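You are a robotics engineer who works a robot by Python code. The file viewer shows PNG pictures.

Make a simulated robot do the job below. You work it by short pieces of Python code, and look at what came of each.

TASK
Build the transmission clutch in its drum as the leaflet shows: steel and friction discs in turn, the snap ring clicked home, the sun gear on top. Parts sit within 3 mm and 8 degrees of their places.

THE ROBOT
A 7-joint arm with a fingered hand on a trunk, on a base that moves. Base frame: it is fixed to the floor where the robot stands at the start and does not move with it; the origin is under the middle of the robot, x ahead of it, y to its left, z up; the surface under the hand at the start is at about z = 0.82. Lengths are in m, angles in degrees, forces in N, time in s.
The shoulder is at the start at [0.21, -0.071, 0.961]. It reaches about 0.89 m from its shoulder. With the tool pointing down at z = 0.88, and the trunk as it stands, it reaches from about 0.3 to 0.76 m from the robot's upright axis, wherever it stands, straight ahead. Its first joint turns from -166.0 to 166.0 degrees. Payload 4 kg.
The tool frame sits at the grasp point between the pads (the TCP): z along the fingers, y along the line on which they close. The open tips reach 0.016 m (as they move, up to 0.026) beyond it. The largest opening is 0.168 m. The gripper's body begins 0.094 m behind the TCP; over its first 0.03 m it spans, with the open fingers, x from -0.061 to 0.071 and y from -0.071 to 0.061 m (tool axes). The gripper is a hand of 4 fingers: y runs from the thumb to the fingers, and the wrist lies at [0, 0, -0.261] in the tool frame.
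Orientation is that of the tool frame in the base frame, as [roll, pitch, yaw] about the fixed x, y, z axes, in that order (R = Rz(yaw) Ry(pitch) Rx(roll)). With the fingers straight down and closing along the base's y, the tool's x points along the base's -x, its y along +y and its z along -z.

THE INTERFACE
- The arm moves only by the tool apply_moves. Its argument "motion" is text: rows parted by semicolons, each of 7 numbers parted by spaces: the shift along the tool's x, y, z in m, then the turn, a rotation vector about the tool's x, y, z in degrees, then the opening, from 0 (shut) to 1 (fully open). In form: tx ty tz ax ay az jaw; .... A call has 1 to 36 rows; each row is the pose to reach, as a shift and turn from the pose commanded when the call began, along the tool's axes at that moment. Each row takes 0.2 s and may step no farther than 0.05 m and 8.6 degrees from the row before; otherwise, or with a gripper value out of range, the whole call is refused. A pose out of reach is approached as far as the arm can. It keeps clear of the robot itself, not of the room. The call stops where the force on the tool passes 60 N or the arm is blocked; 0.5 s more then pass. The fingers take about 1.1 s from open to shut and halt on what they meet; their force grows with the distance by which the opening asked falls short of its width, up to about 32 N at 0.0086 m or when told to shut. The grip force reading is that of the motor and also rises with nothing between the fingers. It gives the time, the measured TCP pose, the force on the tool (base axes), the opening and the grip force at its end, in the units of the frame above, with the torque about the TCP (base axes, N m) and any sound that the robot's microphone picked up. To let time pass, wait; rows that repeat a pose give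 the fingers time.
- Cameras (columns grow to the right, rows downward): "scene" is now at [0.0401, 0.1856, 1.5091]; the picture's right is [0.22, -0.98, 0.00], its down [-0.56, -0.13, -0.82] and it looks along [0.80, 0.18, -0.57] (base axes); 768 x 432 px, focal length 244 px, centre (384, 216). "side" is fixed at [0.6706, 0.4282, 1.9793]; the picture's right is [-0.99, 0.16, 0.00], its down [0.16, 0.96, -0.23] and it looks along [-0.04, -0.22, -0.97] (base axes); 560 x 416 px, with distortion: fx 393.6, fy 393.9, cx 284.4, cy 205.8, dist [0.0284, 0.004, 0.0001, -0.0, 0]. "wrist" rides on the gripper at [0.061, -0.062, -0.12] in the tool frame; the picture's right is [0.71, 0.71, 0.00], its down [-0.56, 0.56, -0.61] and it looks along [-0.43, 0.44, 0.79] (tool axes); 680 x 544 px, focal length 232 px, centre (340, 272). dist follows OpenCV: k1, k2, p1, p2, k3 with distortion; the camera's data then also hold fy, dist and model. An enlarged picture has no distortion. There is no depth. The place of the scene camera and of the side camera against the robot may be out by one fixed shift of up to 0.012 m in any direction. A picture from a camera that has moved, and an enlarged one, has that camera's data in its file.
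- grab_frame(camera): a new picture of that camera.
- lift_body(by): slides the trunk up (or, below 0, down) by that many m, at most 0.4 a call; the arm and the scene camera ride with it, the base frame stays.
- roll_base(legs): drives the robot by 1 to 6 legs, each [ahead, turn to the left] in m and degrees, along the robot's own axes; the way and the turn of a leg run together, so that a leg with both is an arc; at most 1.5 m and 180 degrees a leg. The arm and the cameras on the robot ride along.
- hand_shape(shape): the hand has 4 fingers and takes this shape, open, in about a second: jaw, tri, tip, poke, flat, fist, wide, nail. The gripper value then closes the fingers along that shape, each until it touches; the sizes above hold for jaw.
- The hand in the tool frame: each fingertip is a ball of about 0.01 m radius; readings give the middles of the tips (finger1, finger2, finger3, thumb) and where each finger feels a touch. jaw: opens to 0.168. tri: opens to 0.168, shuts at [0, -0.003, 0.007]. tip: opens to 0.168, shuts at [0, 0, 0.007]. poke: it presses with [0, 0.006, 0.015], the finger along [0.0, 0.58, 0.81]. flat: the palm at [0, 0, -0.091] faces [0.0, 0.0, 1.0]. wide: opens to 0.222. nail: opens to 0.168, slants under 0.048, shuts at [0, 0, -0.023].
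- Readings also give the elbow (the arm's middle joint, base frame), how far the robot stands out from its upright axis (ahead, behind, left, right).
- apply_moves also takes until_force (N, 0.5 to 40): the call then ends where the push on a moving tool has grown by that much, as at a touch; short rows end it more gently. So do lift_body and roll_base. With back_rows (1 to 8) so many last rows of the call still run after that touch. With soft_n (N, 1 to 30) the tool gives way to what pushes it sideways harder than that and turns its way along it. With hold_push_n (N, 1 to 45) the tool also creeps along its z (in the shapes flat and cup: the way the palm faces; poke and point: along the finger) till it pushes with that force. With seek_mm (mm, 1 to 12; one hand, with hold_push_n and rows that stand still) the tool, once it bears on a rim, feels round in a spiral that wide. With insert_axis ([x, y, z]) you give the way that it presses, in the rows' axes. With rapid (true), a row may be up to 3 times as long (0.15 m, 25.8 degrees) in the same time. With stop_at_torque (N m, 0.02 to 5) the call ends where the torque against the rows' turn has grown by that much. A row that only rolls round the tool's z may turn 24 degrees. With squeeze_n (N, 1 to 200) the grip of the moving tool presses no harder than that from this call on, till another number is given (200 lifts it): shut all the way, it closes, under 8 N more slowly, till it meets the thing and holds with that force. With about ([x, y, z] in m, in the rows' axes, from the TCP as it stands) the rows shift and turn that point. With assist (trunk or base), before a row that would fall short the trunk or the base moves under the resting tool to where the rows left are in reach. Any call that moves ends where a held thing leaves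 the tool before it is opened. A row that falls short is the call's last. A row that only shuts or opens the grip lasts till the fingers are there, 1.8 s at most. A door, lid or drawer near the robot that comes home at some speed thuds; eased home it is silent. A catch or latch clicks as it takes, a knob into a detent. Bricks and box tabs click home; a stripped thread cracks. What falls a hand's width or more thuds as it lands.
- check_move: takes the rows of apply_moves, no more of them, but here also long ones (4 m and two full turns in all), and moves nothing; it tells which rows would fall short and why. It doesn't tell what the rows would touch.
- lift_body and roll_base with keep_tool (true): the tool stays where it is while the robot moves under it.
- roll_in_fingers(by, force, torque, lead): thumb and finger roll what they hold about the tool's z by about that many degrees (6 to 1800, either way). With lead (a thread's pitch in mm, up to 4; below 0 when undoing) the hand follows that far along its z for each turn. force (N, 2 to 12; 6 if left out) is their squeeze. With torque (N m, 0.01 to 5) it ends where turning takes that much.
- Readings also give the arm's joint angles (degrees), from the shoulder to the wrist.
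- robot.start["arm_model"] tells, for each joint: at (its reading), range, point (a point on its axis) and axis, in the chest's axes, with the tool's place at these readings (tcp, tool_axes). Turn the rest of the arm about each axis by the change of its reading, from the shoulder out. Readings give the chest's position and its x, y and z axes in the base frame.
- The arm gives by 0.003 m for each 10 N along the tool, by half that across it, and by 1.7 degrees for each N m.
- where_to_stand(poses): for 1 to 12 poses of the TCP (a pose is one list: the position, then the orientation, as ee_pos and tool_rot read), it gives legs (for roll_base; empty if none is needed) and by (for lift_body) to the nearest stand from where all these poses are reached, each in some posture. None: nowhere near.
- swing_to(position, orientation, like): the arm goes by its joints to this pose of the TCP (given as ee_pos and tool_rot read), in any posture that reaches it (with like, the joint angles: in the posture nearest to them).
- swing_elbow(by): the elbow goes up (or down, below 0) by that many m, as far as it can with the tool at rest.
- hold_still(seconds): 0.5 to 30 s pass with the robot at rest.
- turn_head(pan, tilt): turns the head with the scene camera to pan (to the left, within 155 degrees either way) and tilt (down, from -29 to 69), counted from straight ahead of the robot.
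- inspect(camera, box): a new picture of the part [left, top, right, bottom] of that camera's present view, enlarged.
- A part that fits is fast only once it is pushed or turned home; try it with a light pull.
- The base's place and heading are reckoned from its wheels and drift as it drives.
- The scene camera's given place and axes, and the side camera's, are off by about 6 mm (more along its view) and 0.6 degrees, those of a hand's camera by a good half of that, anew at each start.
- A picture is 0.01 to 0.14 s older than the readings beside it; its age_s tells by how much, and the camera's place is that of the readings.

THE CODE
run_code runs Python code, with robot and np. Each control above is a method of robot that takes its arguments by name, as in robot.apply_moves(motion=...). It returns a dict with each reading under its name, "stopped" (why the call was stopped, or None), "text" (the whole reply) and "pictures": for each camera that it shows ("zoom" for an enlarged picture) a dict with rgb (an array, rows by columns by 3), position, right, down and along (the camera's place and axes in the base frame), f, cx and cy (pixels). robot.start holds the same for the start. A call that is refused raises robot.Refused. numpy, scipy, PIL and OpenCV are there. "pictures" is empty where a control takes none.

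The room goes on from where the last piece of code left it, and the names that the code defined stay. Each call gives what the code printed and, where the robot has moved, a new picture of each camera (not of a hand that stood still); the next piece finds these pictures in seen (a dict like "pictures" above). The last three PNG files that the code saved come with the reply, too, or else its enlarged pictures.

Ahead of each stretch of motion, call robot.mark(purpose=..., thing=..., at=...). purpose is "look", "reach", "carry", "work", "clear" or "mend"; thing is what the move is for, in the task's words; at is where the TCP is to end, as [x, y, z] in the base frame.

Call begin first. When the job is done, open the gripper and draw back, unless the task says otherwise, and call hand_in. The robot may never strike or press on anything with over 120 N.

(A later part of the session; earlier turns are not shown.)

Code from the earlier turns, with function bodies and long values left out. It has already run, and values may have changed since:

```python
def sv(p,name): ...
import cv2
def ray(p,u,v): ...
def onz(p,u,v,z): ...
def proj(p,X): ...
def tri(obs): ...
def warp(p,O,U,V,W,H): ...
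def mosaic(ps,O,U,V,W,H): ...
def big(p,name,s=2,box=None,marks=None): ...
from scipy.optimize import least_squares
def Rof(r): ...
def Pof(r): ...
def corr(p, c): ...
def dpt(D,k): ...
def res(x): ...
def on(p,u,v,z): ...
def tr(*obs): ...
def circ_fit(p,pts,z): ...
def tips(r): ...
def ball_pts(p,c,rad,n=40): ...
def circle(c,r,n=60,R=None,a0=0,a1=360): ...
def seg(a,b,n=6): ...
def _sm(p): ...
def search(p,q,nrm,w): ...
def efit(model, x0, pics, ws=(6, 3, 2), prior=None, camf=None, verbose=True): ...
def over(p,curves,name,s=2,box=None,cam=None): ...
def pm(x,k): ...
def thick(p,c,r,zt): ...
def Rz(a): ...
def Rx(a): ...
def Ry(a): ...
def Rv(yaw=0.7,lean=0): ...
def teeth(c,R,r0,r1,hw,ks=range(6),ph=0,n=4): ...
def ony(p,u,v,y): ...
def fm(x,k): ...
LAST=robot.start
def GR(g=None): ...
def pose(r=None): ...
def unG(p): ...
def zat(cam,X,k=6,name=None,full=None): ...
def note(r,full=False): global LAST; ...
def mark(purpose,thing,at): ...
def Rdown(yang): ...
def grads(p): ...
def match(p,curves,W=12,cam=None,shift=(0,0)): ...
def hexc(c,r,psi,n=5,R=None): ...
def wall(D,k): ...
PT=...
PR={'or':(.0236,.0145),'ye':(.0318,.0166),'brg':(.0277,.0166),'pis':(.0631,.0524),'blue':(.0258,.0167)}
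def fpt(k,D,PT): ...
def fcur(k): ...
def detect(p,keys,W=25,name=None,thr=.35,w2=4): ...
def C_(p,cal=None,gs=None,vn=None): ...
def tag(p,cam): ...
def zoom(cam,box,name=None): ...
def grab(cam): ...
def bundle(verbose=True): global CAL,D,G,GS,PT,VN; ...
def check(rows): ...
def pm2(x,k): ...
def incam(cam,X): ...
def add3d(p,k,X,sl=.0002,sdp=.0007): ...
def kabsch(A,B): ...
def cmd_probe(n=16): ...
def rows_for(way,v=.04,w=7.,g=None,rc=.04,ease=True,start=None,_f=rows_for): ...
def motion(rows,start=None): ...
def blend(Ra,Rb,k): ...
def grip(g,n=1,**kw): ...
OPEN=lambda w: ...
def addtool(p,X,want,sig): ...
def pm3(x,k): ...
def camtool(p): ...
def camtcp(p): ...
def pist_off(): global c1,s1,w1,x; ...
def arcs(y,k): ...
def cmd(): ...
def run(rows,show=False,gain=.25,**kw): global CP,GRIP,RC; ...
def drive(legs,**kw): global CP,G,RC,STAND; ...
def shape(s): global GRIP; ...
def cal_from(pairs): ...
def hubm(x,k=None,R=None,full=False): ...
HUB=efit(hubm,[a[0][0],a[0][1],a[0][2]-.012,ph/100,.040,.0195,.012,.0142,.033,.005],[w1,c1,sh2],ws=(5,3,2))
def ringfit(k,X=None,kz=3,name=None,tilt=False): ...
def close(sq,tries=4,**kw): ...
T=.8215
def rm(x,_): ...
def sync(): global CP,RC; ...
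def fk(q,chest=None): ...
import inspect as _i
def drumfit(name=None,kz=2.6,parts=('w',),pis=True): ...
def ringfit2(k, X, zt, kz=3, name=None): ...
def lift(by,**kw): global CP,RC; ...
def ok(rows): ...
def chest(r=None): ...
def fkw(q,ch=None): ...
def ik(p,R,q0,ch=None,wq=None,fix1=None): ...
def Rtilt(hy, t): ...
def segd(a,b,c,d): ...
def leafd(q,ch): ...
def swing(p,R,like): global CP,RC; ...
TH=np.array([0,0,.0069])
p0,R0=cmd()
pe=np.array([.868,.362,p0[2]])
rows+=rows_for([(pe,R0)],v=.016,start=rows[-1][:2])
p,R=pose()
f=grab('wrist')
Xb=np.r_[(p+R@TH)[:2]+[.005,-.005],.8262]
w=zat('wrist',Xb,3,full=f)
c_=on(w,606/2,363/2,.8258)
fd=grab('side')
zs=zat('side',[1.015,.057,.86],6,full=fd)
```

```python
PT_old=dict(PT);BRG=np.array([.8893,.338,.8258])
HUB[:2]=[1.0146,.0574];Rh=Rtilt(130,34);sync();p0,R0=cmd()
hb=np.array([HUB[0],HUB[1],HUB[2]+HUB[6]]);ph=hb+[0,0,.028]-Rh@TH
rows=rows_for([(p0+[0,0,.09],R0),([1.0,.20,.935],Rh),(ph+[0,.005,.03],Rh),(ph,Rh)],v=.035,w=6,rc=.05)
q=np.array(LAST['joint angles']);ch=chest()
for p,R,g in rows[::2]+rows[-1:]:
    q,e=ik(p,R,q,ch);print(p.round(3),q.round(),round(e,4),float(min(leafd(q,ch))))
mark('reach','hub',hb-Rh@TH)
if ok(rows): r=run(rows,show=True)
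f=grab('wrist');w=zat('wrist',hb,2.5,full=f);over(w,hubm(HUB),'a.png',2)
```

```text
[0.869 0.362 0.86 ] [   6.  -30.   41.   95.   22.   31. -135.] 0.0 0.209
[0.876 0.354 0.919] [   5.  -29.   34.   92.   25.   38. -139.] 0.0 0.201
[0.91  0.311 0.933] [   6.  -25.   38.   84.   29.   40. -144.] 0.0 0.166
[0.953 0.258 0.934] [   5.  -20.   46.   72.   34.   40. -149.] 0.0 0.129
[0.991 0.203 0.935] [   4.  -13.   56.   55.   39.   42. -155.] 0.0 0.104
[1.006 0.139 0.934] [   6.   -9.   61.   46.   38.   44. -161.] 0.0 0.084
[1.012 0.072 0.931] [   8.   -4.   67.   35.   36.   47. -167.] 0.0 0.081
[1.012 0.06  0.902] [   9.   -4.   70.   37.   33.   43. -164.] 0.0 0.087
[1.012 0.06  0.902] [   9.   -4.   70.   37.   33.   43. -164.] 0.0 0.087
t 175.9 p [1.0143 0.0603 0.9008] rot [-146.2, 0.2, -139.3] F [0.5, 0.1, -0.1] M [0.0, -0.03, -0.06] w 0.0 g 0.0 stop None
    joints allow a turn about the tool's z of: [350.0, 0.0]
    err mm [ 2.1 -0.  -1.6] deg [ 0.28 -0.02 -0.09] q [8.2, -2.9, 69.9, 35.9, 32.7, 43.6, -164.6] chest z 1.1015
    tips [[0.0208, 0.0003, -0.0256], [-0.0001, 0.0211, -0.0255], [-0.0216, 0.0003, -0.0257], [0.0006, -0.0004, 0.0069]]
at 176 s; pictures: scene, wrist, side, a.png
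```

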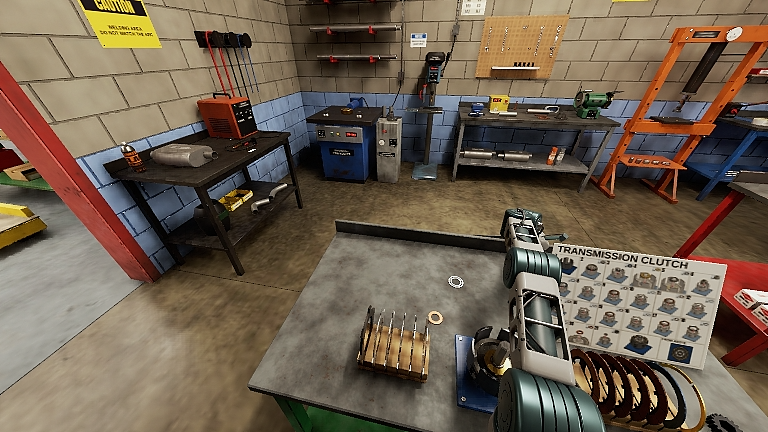

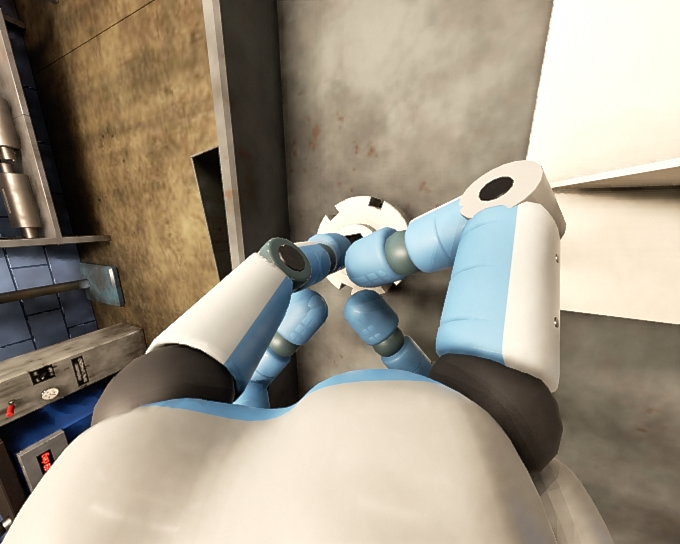

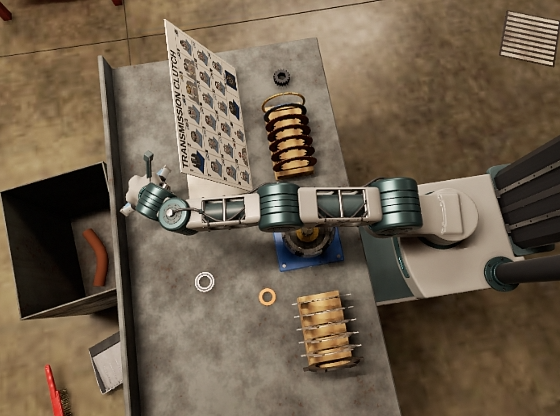

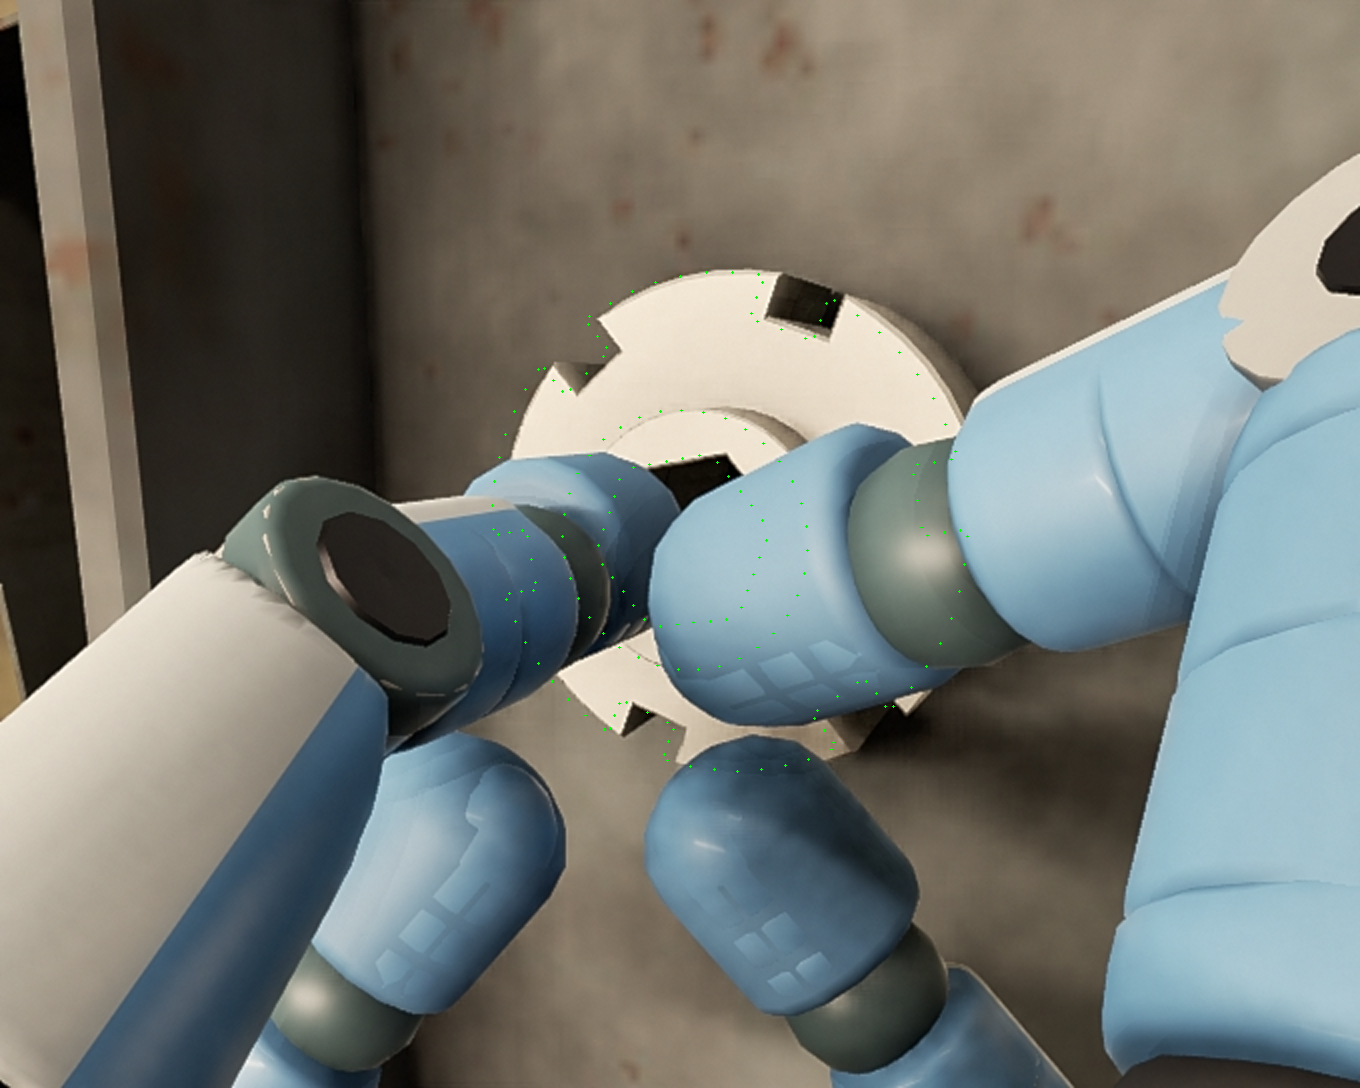

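```python
def fmask(p,d=7):
    im=np.asarray(p['rgb']).astype(int);b=(im[...,2]>im[...,0]+12)|((im[...,1]>im[...,0]+4)&(im[...,2]>im[...,0]-4))
    b=cv2.morphologyEx(b.astype(np.uint8),cv2.MORPH_OPEN,np.ones((3,3),np.uint8));p['mask']=cv2.dilate(b,np.ones((2*d+1,2*d+1),np.uint8))==0;return p
fmask(w)
def hm(x,k=None):
    h=HUB.copy();h[:2]=x[:2];h[3]=x[2];h[2]+=x[3];return hubm(h)
x=efit(hm,[HUB[0]-.003,HUB[1],HUB[3],0],[w],ws=(8,5,3,2),prior=lambda x:[x[3]/.001]);P_,R_=camtcp(f)
print(x,'thumb',P_+R_@TH,'hub-thumb mm',((x[:2]-(P_+R_@TH)[:2])*1000).round(1));over(w,hm(x),'a.png',2);hx=x.copy()
```

```text
n [60] med 0.25
[1.0117 0.0572 0.1132 0.0012] thumb [1.0147 0.0569 0.8955] hub-thumb mm [-3.   0.3]
at 176 s; pictures: a.png
```

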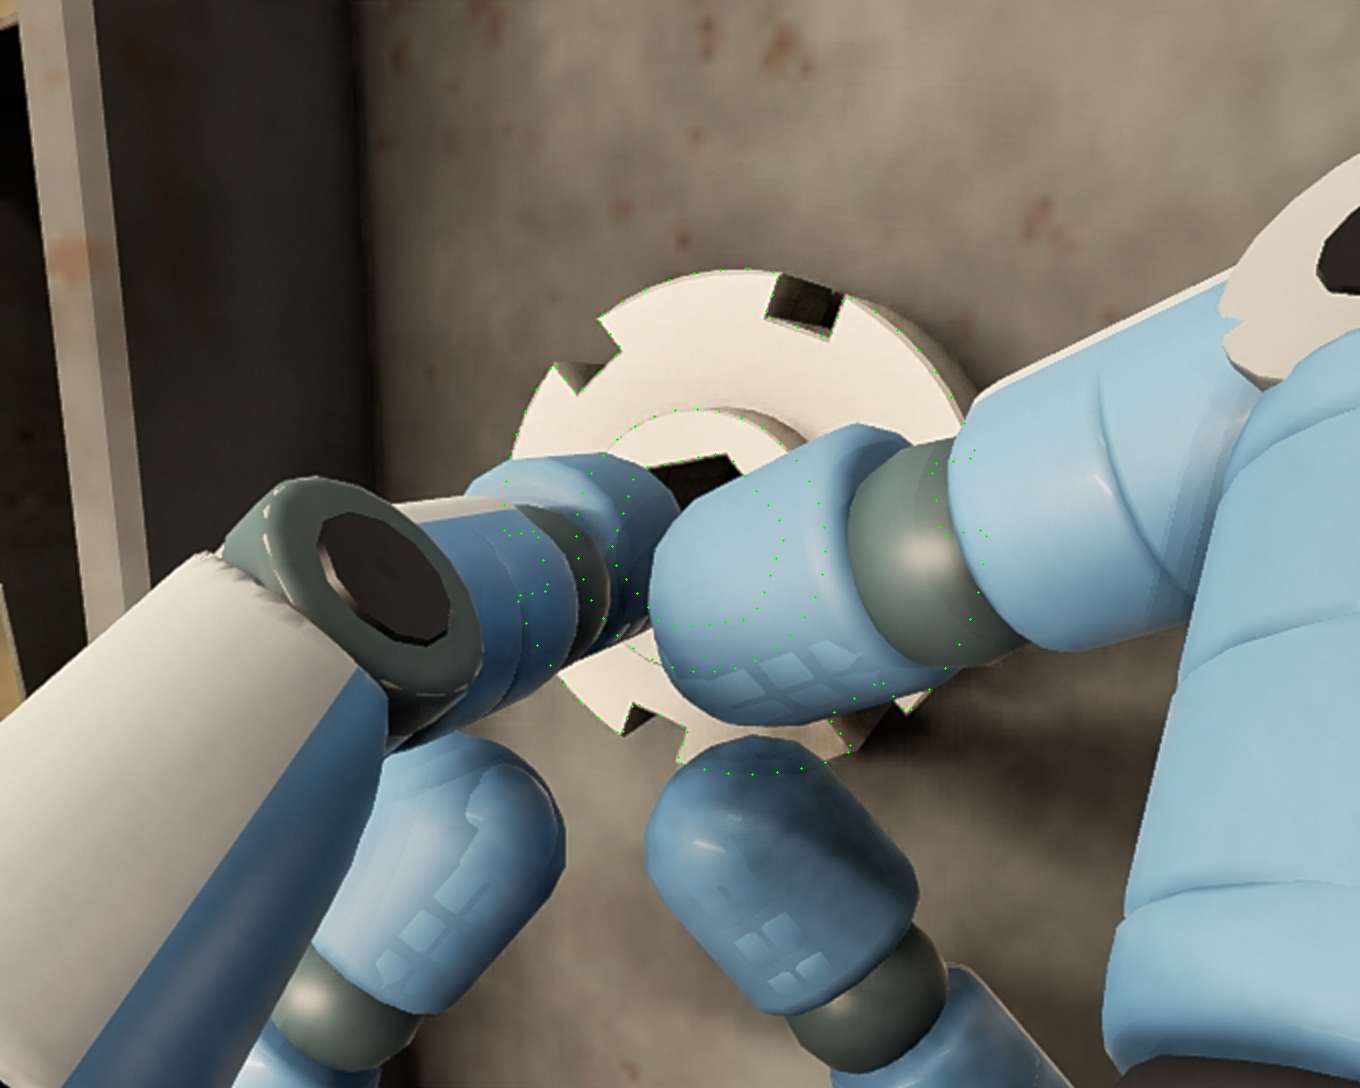

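```python
sync();p0,R0=cmd();tg=p0+[-.003,.0003,-.0285]
r=run(rows_for([([tg[0],tg[1],p0[2]-.012],Rh),(tg,Rh)],v=.006,rc=0),show=True,until_force=3)
f=grab('wrist');w=zat('wrist',hb,2.5,full=f);fmask(w);x=efit(hm,hx,[w],ws=(8,5,3,2),prior=lambda x:[x[3]/.001]);P_,R_=camtcp(f)
print(x,'thumb',P_+R_@TH,'hub-thumb mm',((x[:2]-(P_+R_@TH)[:2])*1000).round(1));over(w,hm(x),'a.png',2)
```

```text
t 177.9 p [1.0084 0.0596 0.8727] rot [-146.1, 0.0, -139.6] F [-0.1, -0.4, 0.1] M [-0.03, -0.01, -0.03] w 0.0 g 0.1 stop None
    joints allow a turn about the tool's z of: [350.0, -10.0]
    err mm [-1.9 -0.8  0.2] deg [ 0.08  0.06 -0.39] q [8.9, -3.5, 69.6, 42.3, 29.9, 38.4, -160.3] chest z 1.1015
    tips [[0.0208, 0.0003, -0.0256], [-0.0001, 0.0211, -0.0255], [-0.0216, 0.0003, -0.0257], [0.0006, -0.0004, 0.0069]]
n [59] med 0.22
[1.0128 0.0581 0.1163 0.0024] thumb [1.0112 0.058  0.8682] hub-thumb mm [1.6 0.1]
at 178 s; pictures: scene, wrist, side, a.png
```

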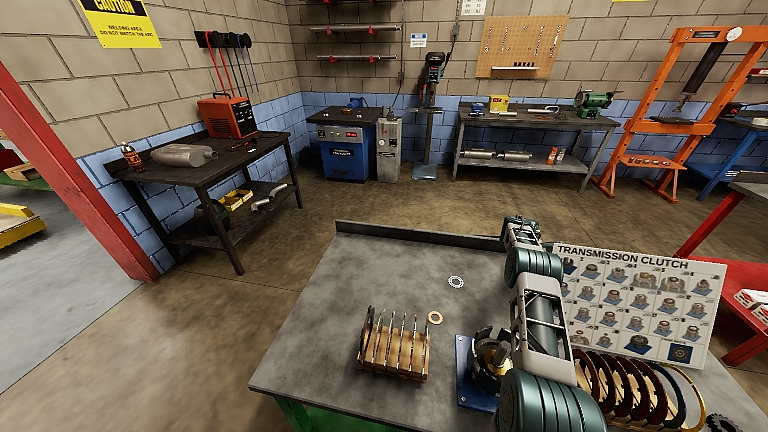

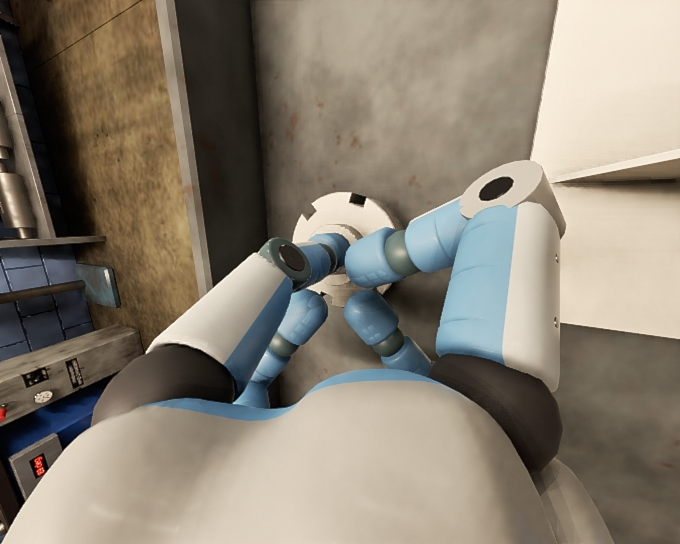

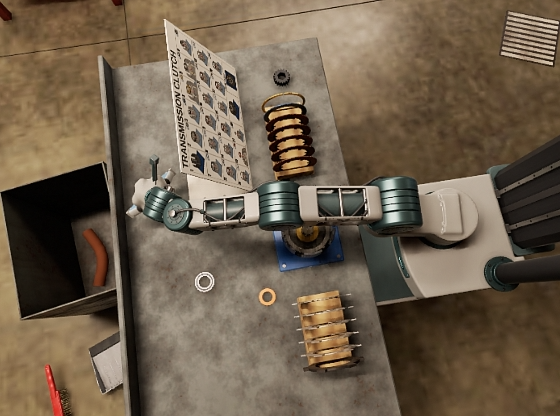

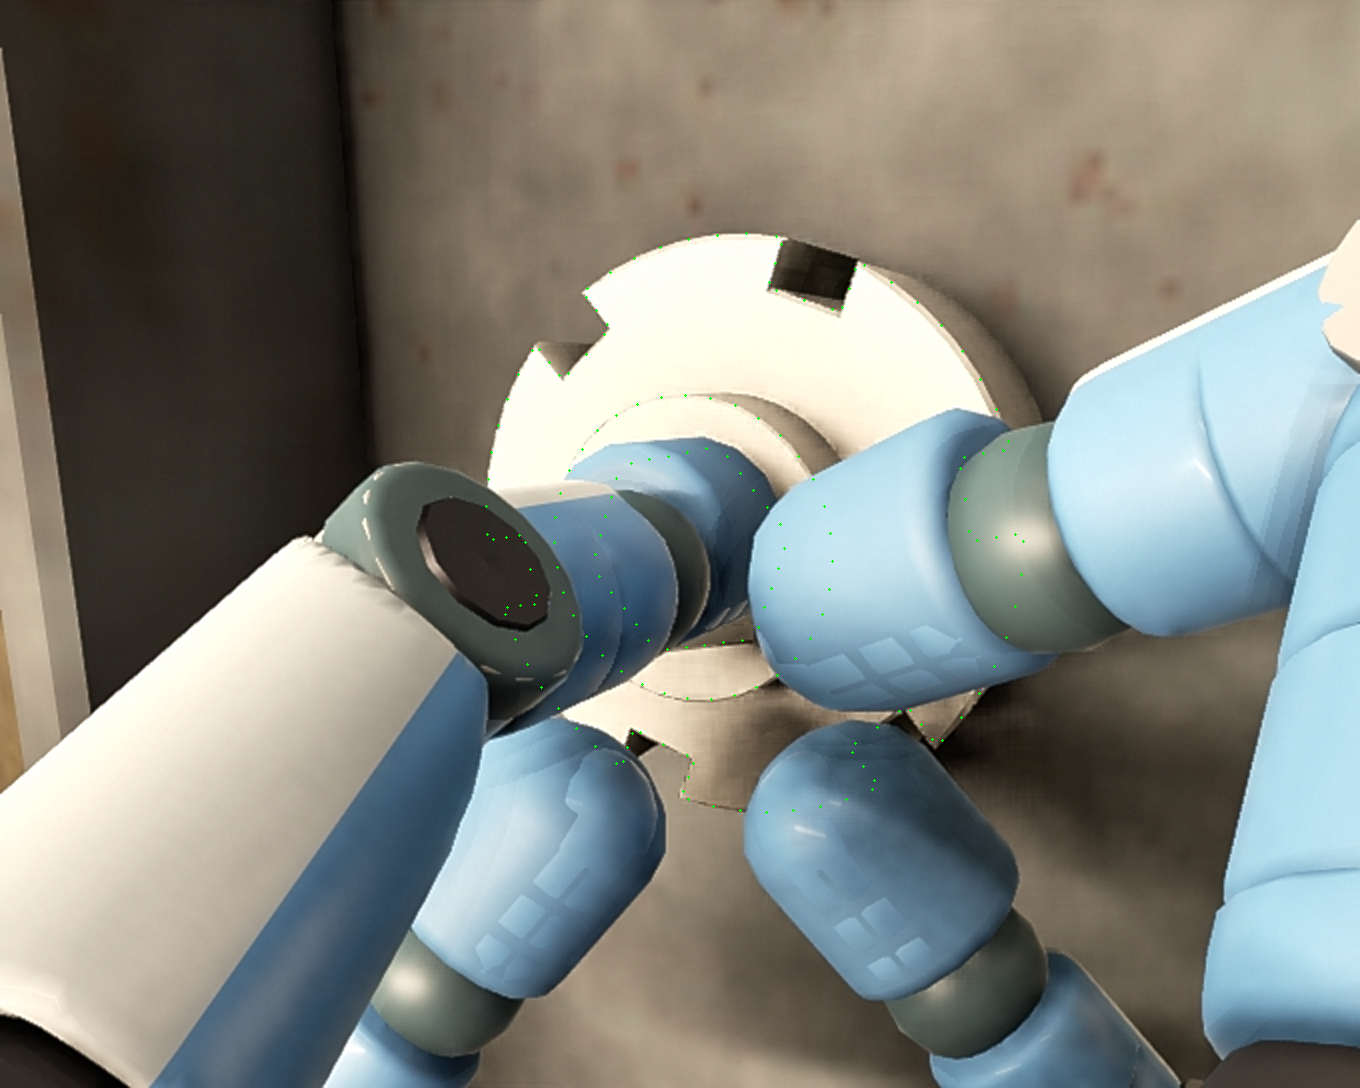

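```python
p0,R0=cmd();o_=p0-np.array([1.012,.058,p0[2]]);z=p0[2]-.001
pe=np.array([.88,.208,z])+o_;mark('carry','hub',pe)
rows=rows_for([(np.array([1.0095,.0635,z])+o_,Rh)],v=.003,ease=False)
rows+=rows_for([(np.array([.975,.14,z])+o_,Rh),(pe,Rh)],v=.018,rc=.06,start=rows[-1][:2])
if ok(rows): r=run(rows,show=True)
p,R=pose();th=p+R@TH;f=grab('wrist');w=zat('wrist',th,2.5,full=f);over(w,hm([th[0]+.002,th[1]-.002,.11,.002]),'a.png',2)
```

```text
t 181.6 p [0.8768 0.2087 0.8724] rot [-145.9, -0.1, -139.3] F [0.8, -1.4, 0.4] M [0.01, 0.01, 0.02] w 0.0 g 0.0 stop None
    touch: [-, -, -, [0.0031, 0.0053, 0.003]]
    joints allow a turn about the tool's z of: [320.0, -40.0]
    err mm [-1.  -1.4  0.8] deg [-0.14  0.01 -0.09] q [4.6, -17.7, 38.8, 103.5, 31.7, 17.7, -132.5] chest z 1.1013
    tips [[0.0208, 0.0003, -0.0256], [-0.0001, 0.0211, -0.0255], [-0.0216, 0.0003, -0.0257], [0.0006, -0.0004, 0.0069]]
at 182 s; pictures: scene, wrist, side, a.png
```

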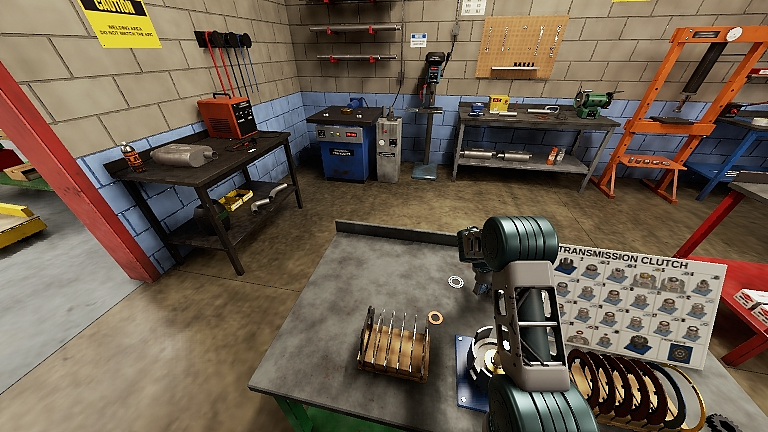

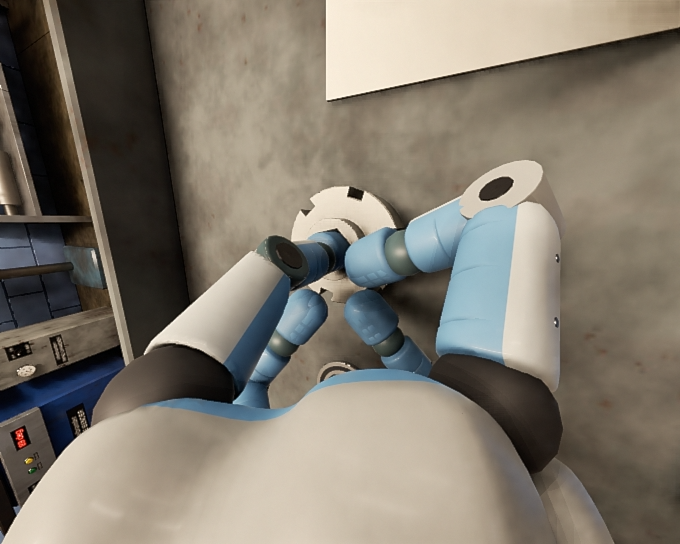

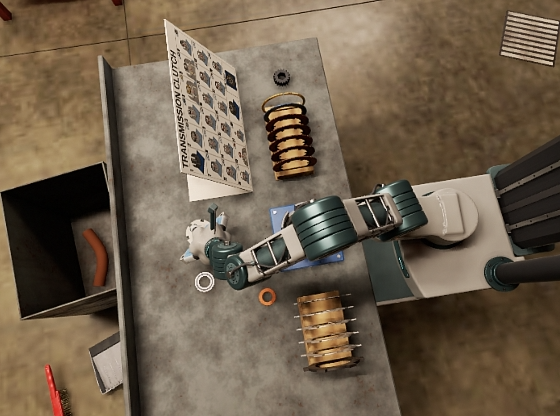

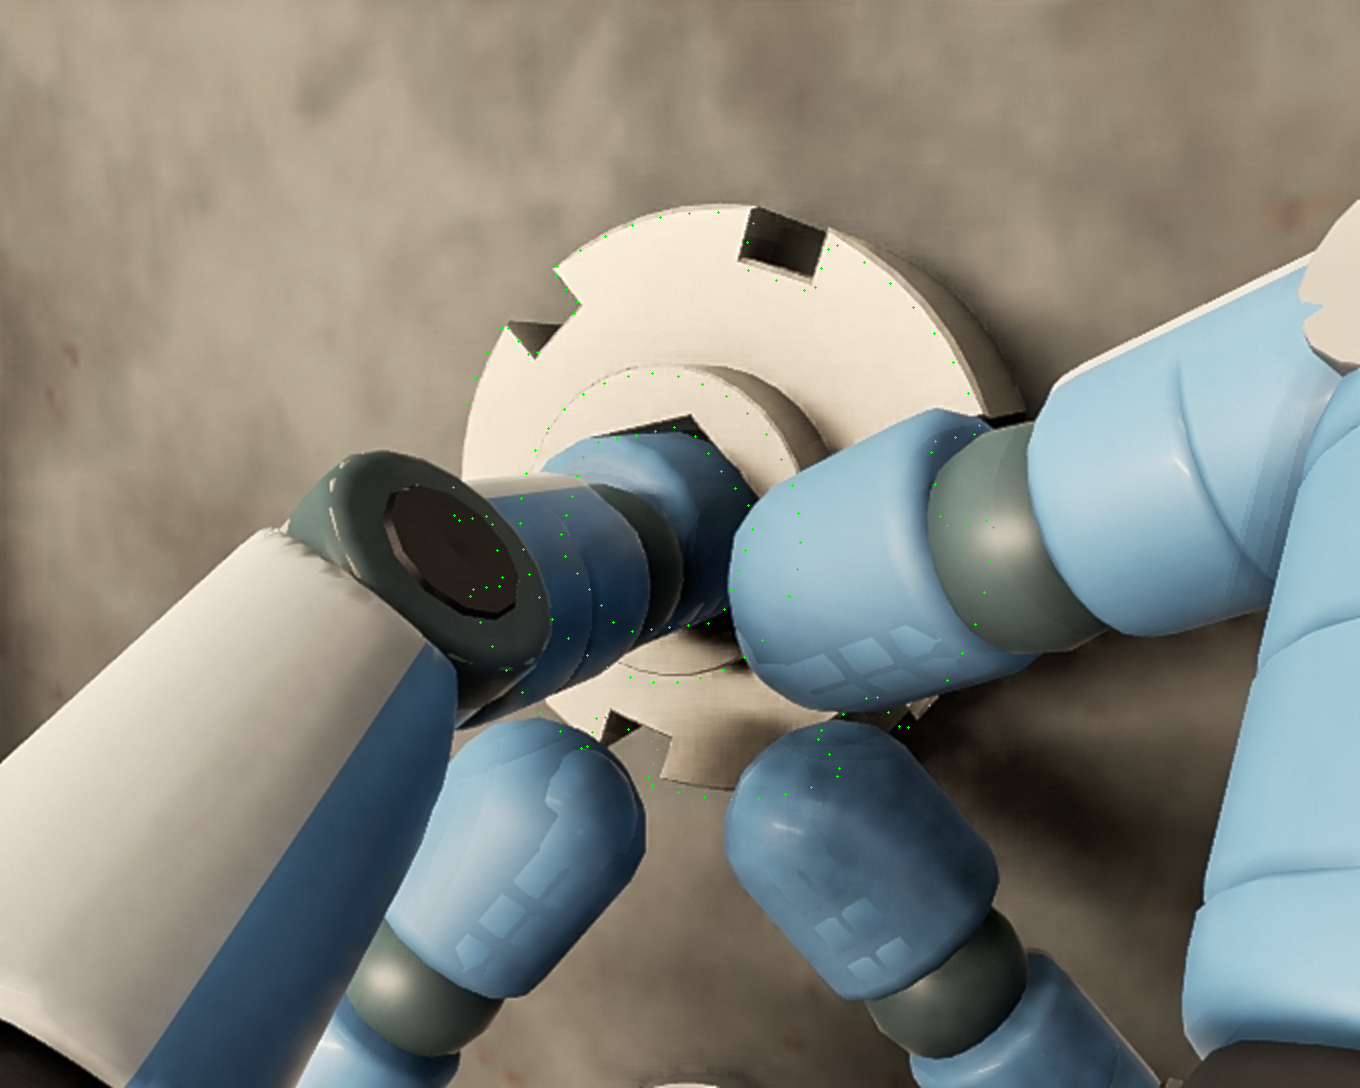

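```python
fmask(w);x=efit(hm,[th[0]+.003,th[1]-.003,.11,.002],[w],ws=(8,5,3,2),prior=lambda x:[x[3]/.002]);print(x);HUB[:2]=x[:2];HUB[3]=x[2]
p0,R0=cmd();Rt=Rdown(120.75)
mark('reach','thrust bearing',[BRG[0],BRG[1],T-.01])
rows=rows_for([(p0+[.001,-.001,.045],R0),([BRG[0]-.003,BRG[1]-.01,.93],Rt)],v=.03,w=6,rc=.03)
if ok(rows):
    r=run(rows);r=shape('nail')
    rows=rows_for([([BRG[0],BRG[1],.86],Rt)],v=.012,g=(1.0,OPEN(.0495)))
    r=run(rows,show=True,squeeze_n=7)
```

```text
n [64] med 0.23
[0.8804 0.2026 0.1337 0.0011]
t 183.8 p [0.8854 0.3293 0.93  ] rot [-179.7, -0.4, -148.1] F [-0.2, 1.1, 0.1] M [-0.02, 0.01, 0.02] w 0.0 g 0.0 stop None
    joints allow a turn about the tool's z of: [300.0, -60.0]
    err mm [-0.9  1.3 -0. ] deg [-0.46  0.19  0.36] q [1.3, -7.3, 45.7, 65.1, 1.0, 69.4, -116.2] chest z 1.1013
t 184.7 p [0.8853 0.3288 0.9297] rot [-180.0, -0.2, -148.2] F [0.2, -0.1, 0.5] M [0.0, -0.03, -0.01] w 0.1666 g 0.2 stop None
t 186.9 p [0.8881 0.3387 0.8601] rot [-180.0, -0.2, -148.2] F [0.1, -0.2, 0.3] M [0.0, -0.01, 0.0] w 0.0527 g 2.2 stop None
    joints allow a turn about the tool's z of: [300.0, -60.0]
    err mm [-1.2  0.7  0.1] deg [-0.1   0.17  0.26] q [1.1, -7.8, 52.6, 67.3, 0.3, 60.3, -114.9] chest z 1.1013
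    tips [[0.1238, 0.0004, -0.0128], [-0.0005, 0.0351, -0.0179], [-0.1241, -0.0002, -0.0131], [-0.0009, -0.0351, -0.0192]]
at 187 s; pictures: scene, wrist, side
```

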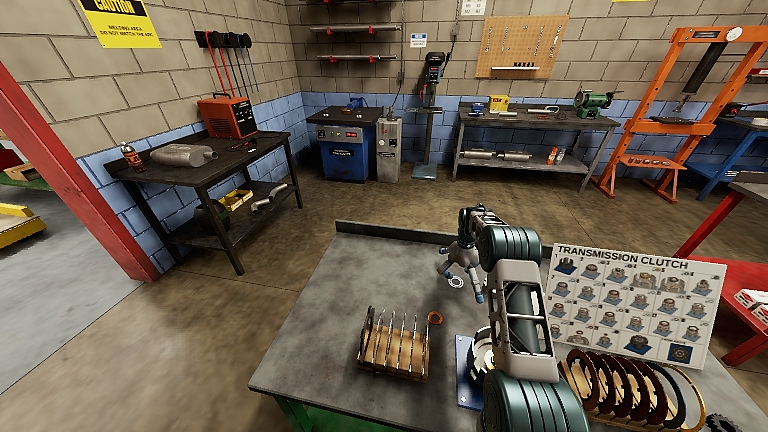

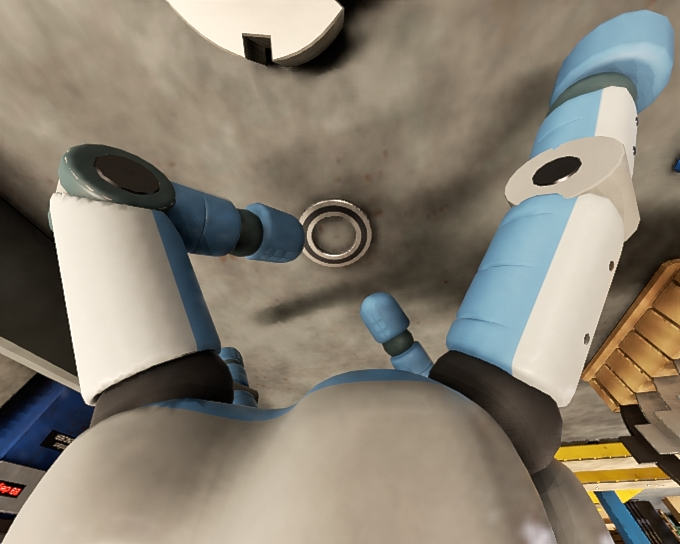

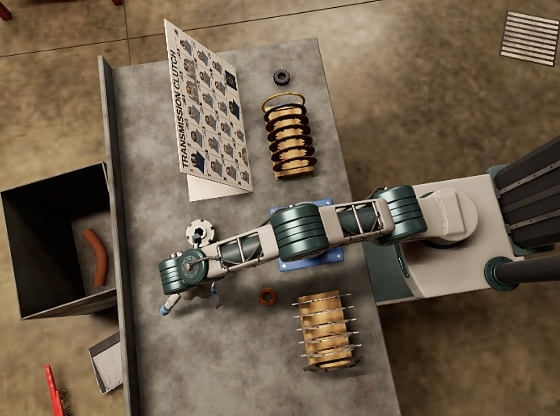

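```python
def brgfit(X,zt=None,name=None,kz=3.5,rad=None):
    f=grab('wrist');X=np.array(X,float);w=fmask(zat('wrist',X,kz,full=f),4)
    r0=np.array([.0283,.0251,.0201,.0166])
    if zt is not None:
        m=lambda x,_:[circle([x[0],x[1],zt],a,64) for a in (r0*x[2]/.0283 if len(x)==3 else x[2:])]
        x=efit(m,[X[0],X[1],.0283],[w],ws=(6,4,3));x=efit(m,np.r_[x[:2],r0*x[2]/.0283],[w],ws=(3,2));c=np.r_[x[:2],zt]
    else:
        m=lambda x,_:[circle(x[:3],a,64,Rx(x[3]*100)@Ry(x[4]*100)) for a in PR['brg']]
        x=efit(m,np.r_[X,0,0],[w],ws=(6,4,3,2));c=x[:3]
    P_,R_=camtcp(f);off=R_.T@(c-P_);print('brg',x,'in tool mm',(off*1000).round(1),'tcp(cam)',P_)
    if name: over(w,m(x,0),name,2)
    return x,off,P_,R_
x,off,P_,R_=brgfit(BRG,.8262,'b.png')
sync();p0,R0=cmd();tg=np.r_[p0[:2]+x[:2]-P_[:2],.826]
r=run(rows_for([(tg,Rt)],v=.012),show=True)
x,off,P_,R_=brgfit(np.r_[x[:2],.8262],.8262,'a.png')
```

```text
n [119] med 0.72
n [105] med 0.53
brg [0.8885 0.3371 0.0282 0.0248 0.0198 0.0165] in tool mm [ 0.1 -2.2 33.8] tcp(cam) [0.8876 0.3392 0.86  ]
t 188.3 p [0.89   0.3362 0.8253] rot [-179.8, 0.1, -148.6] F [-0.5, 0.3, 0.4] M [0.04, 0.03, 0.0] w 0.0498 g 0.1 stop None
    joints allow a turn about the tool's z of: [290.0, -60.0]
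    err mm [ 1.2 -0.7 -0.7] deg [-0.12 -0.19 -0.14] q [1.3, -7.7, 56.5, 67.6, 0.2, 55.6, -114.5] chest z 1.1013
    tips [[0.1238, 0.0004, -0.0128], [-0.0002, 0.0334, -0.0217], [-0.1241, -0.0002, -0.0131], [0.0, -0.034, -0.0207]]
n [124] med 0.71
n [113] med 0.36
brg [0.889  0.3367 0.0275 0.0248 0.019  0.016 ] in tool mm [-0.5  0.7 -0.7] tcp(cam) [0.889  0.3359 0.8255]
at 188 s; pictures: scene, wrist, side, b.png, a.png
```

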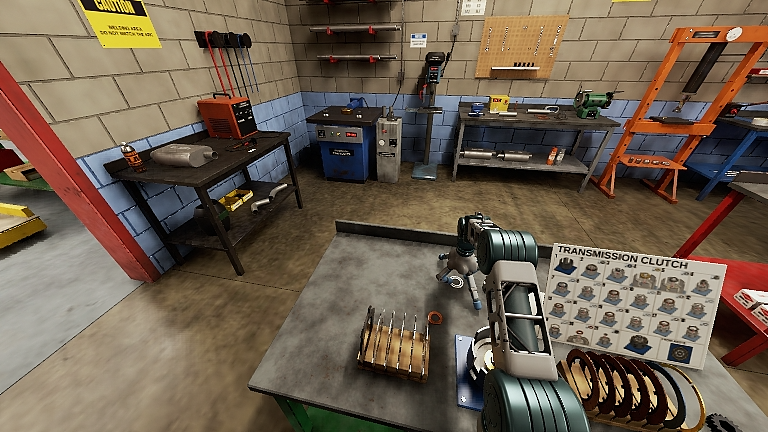

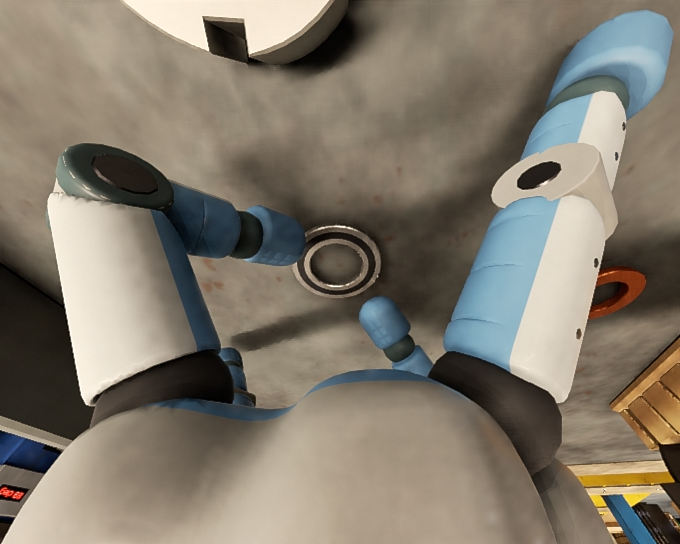

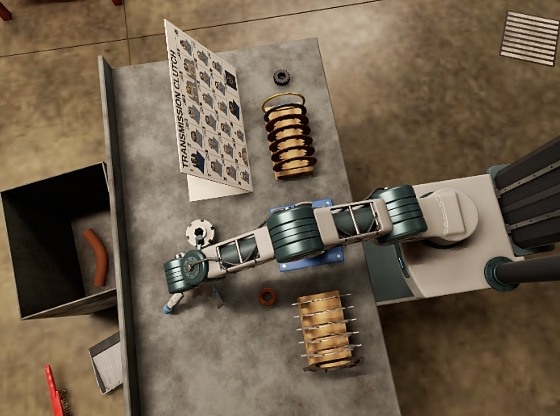

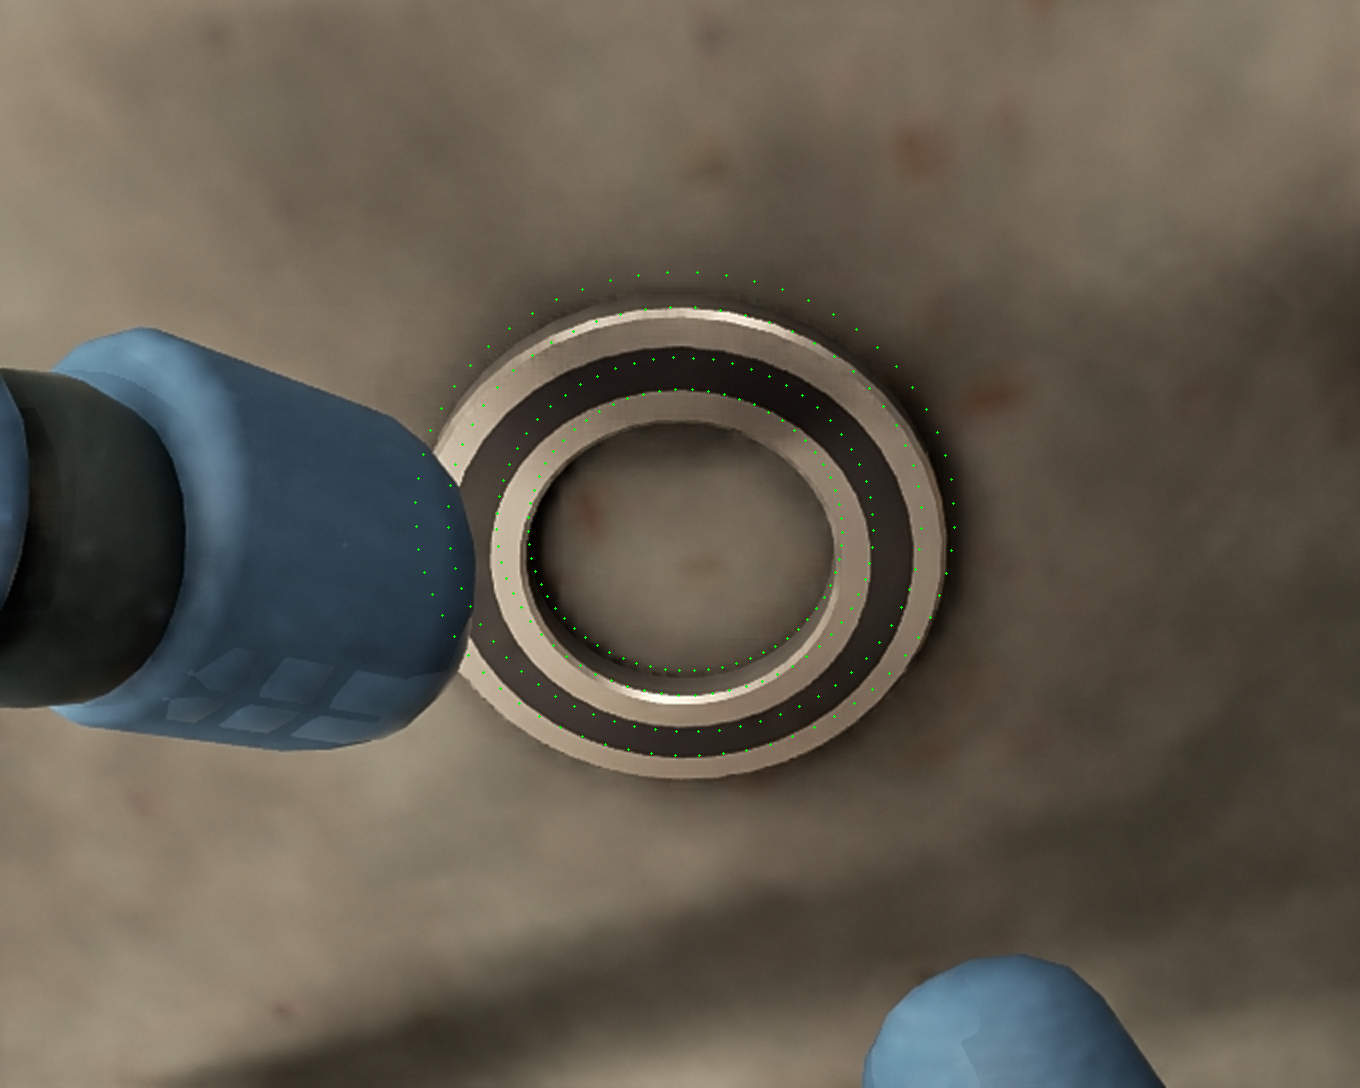

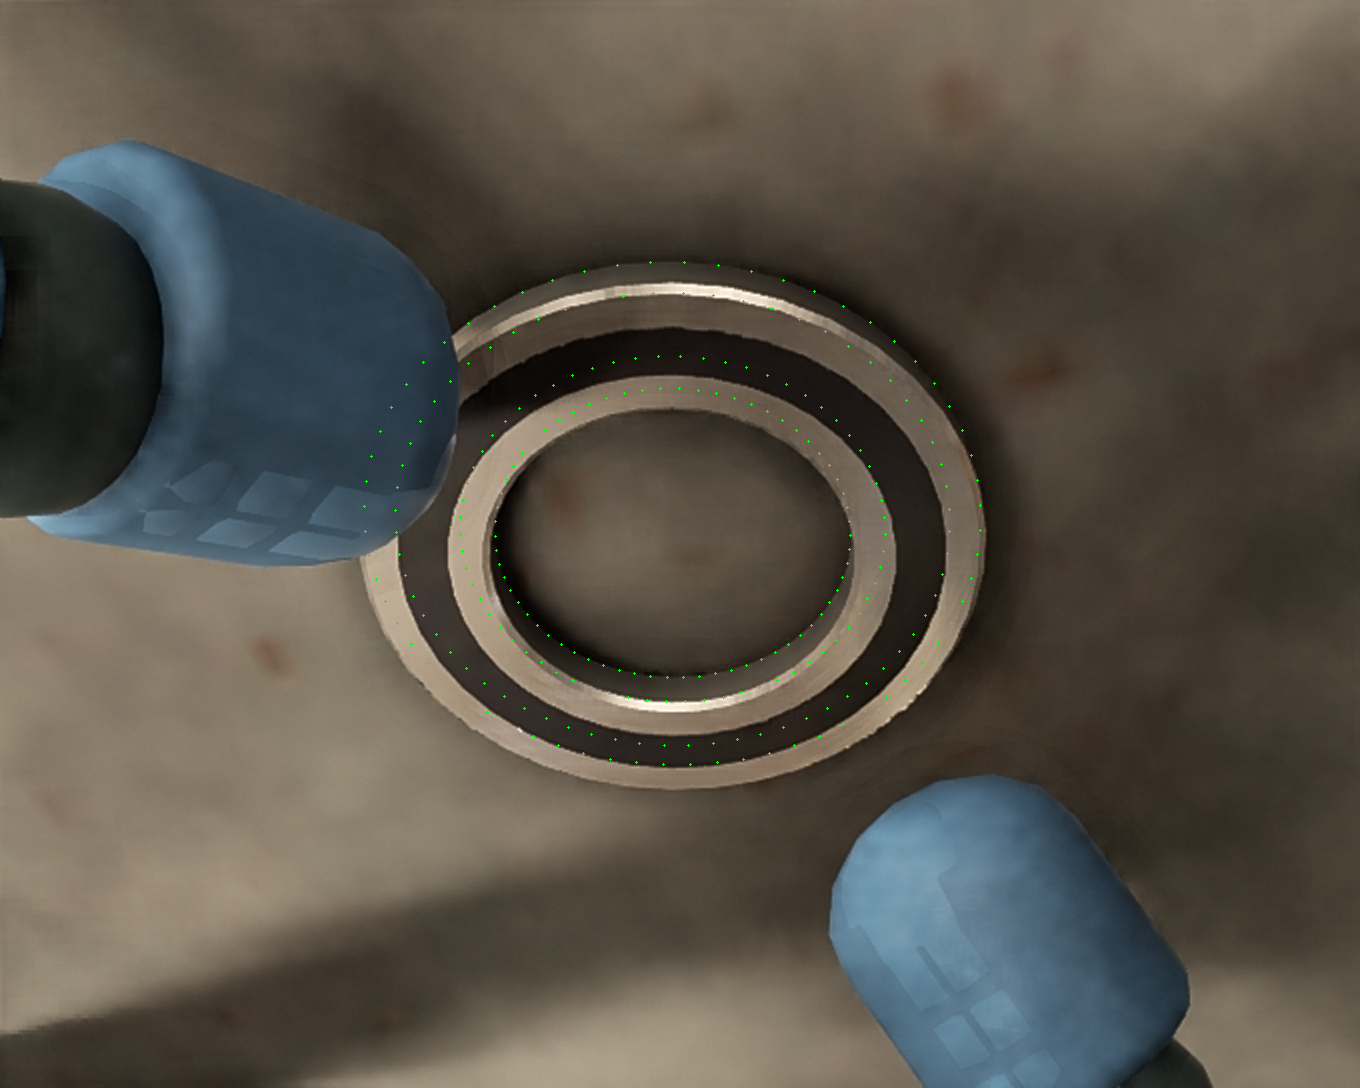

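```python
f=grab('wrist');w=fmask(zat('wrist',[.8885,.3371,.8262],3.5,full=f),4)
pts=np.array([on(w,u/2,v/2,.8262) for u,v in [(678,328),(678,768),(398,535),(946,535),(675,376),(675,735),(448,550),(896,550)]])
s=least_squares(lambda x:np.linalg.norm(pts[:,:2]-x[:2],axis=1)-np.repeat(x[2:],4),[.889,.338,.024,.02]);print(s.x,s.fun)
m=lambda x,_:[circle([x[0],x[1],.8262],a,64) for a in x[2:]]
x=efit(m,s.x,[w],ws=(3,2));P_,R_=camtcp(f);print(x,(R_.T@(np.r_[x[:2],.8262]-P_)*1000).round(1))
over(w,m(x,0)+[circle([x[0],x[1],.8262],a) for a in (.0277,.0166)],'a.png',2)
```

```text
[0.8899 0.3398 0.0249 0.0203] [-0.0001 -0.      0.      0.0001 -0.     -0.      0.      0.    ]
n [121] med 0.22
[0.8899 0.3397 0.0248 0.0204] [-2.7  2.8 -0.7]
at 188 s; pictures: a.png
```

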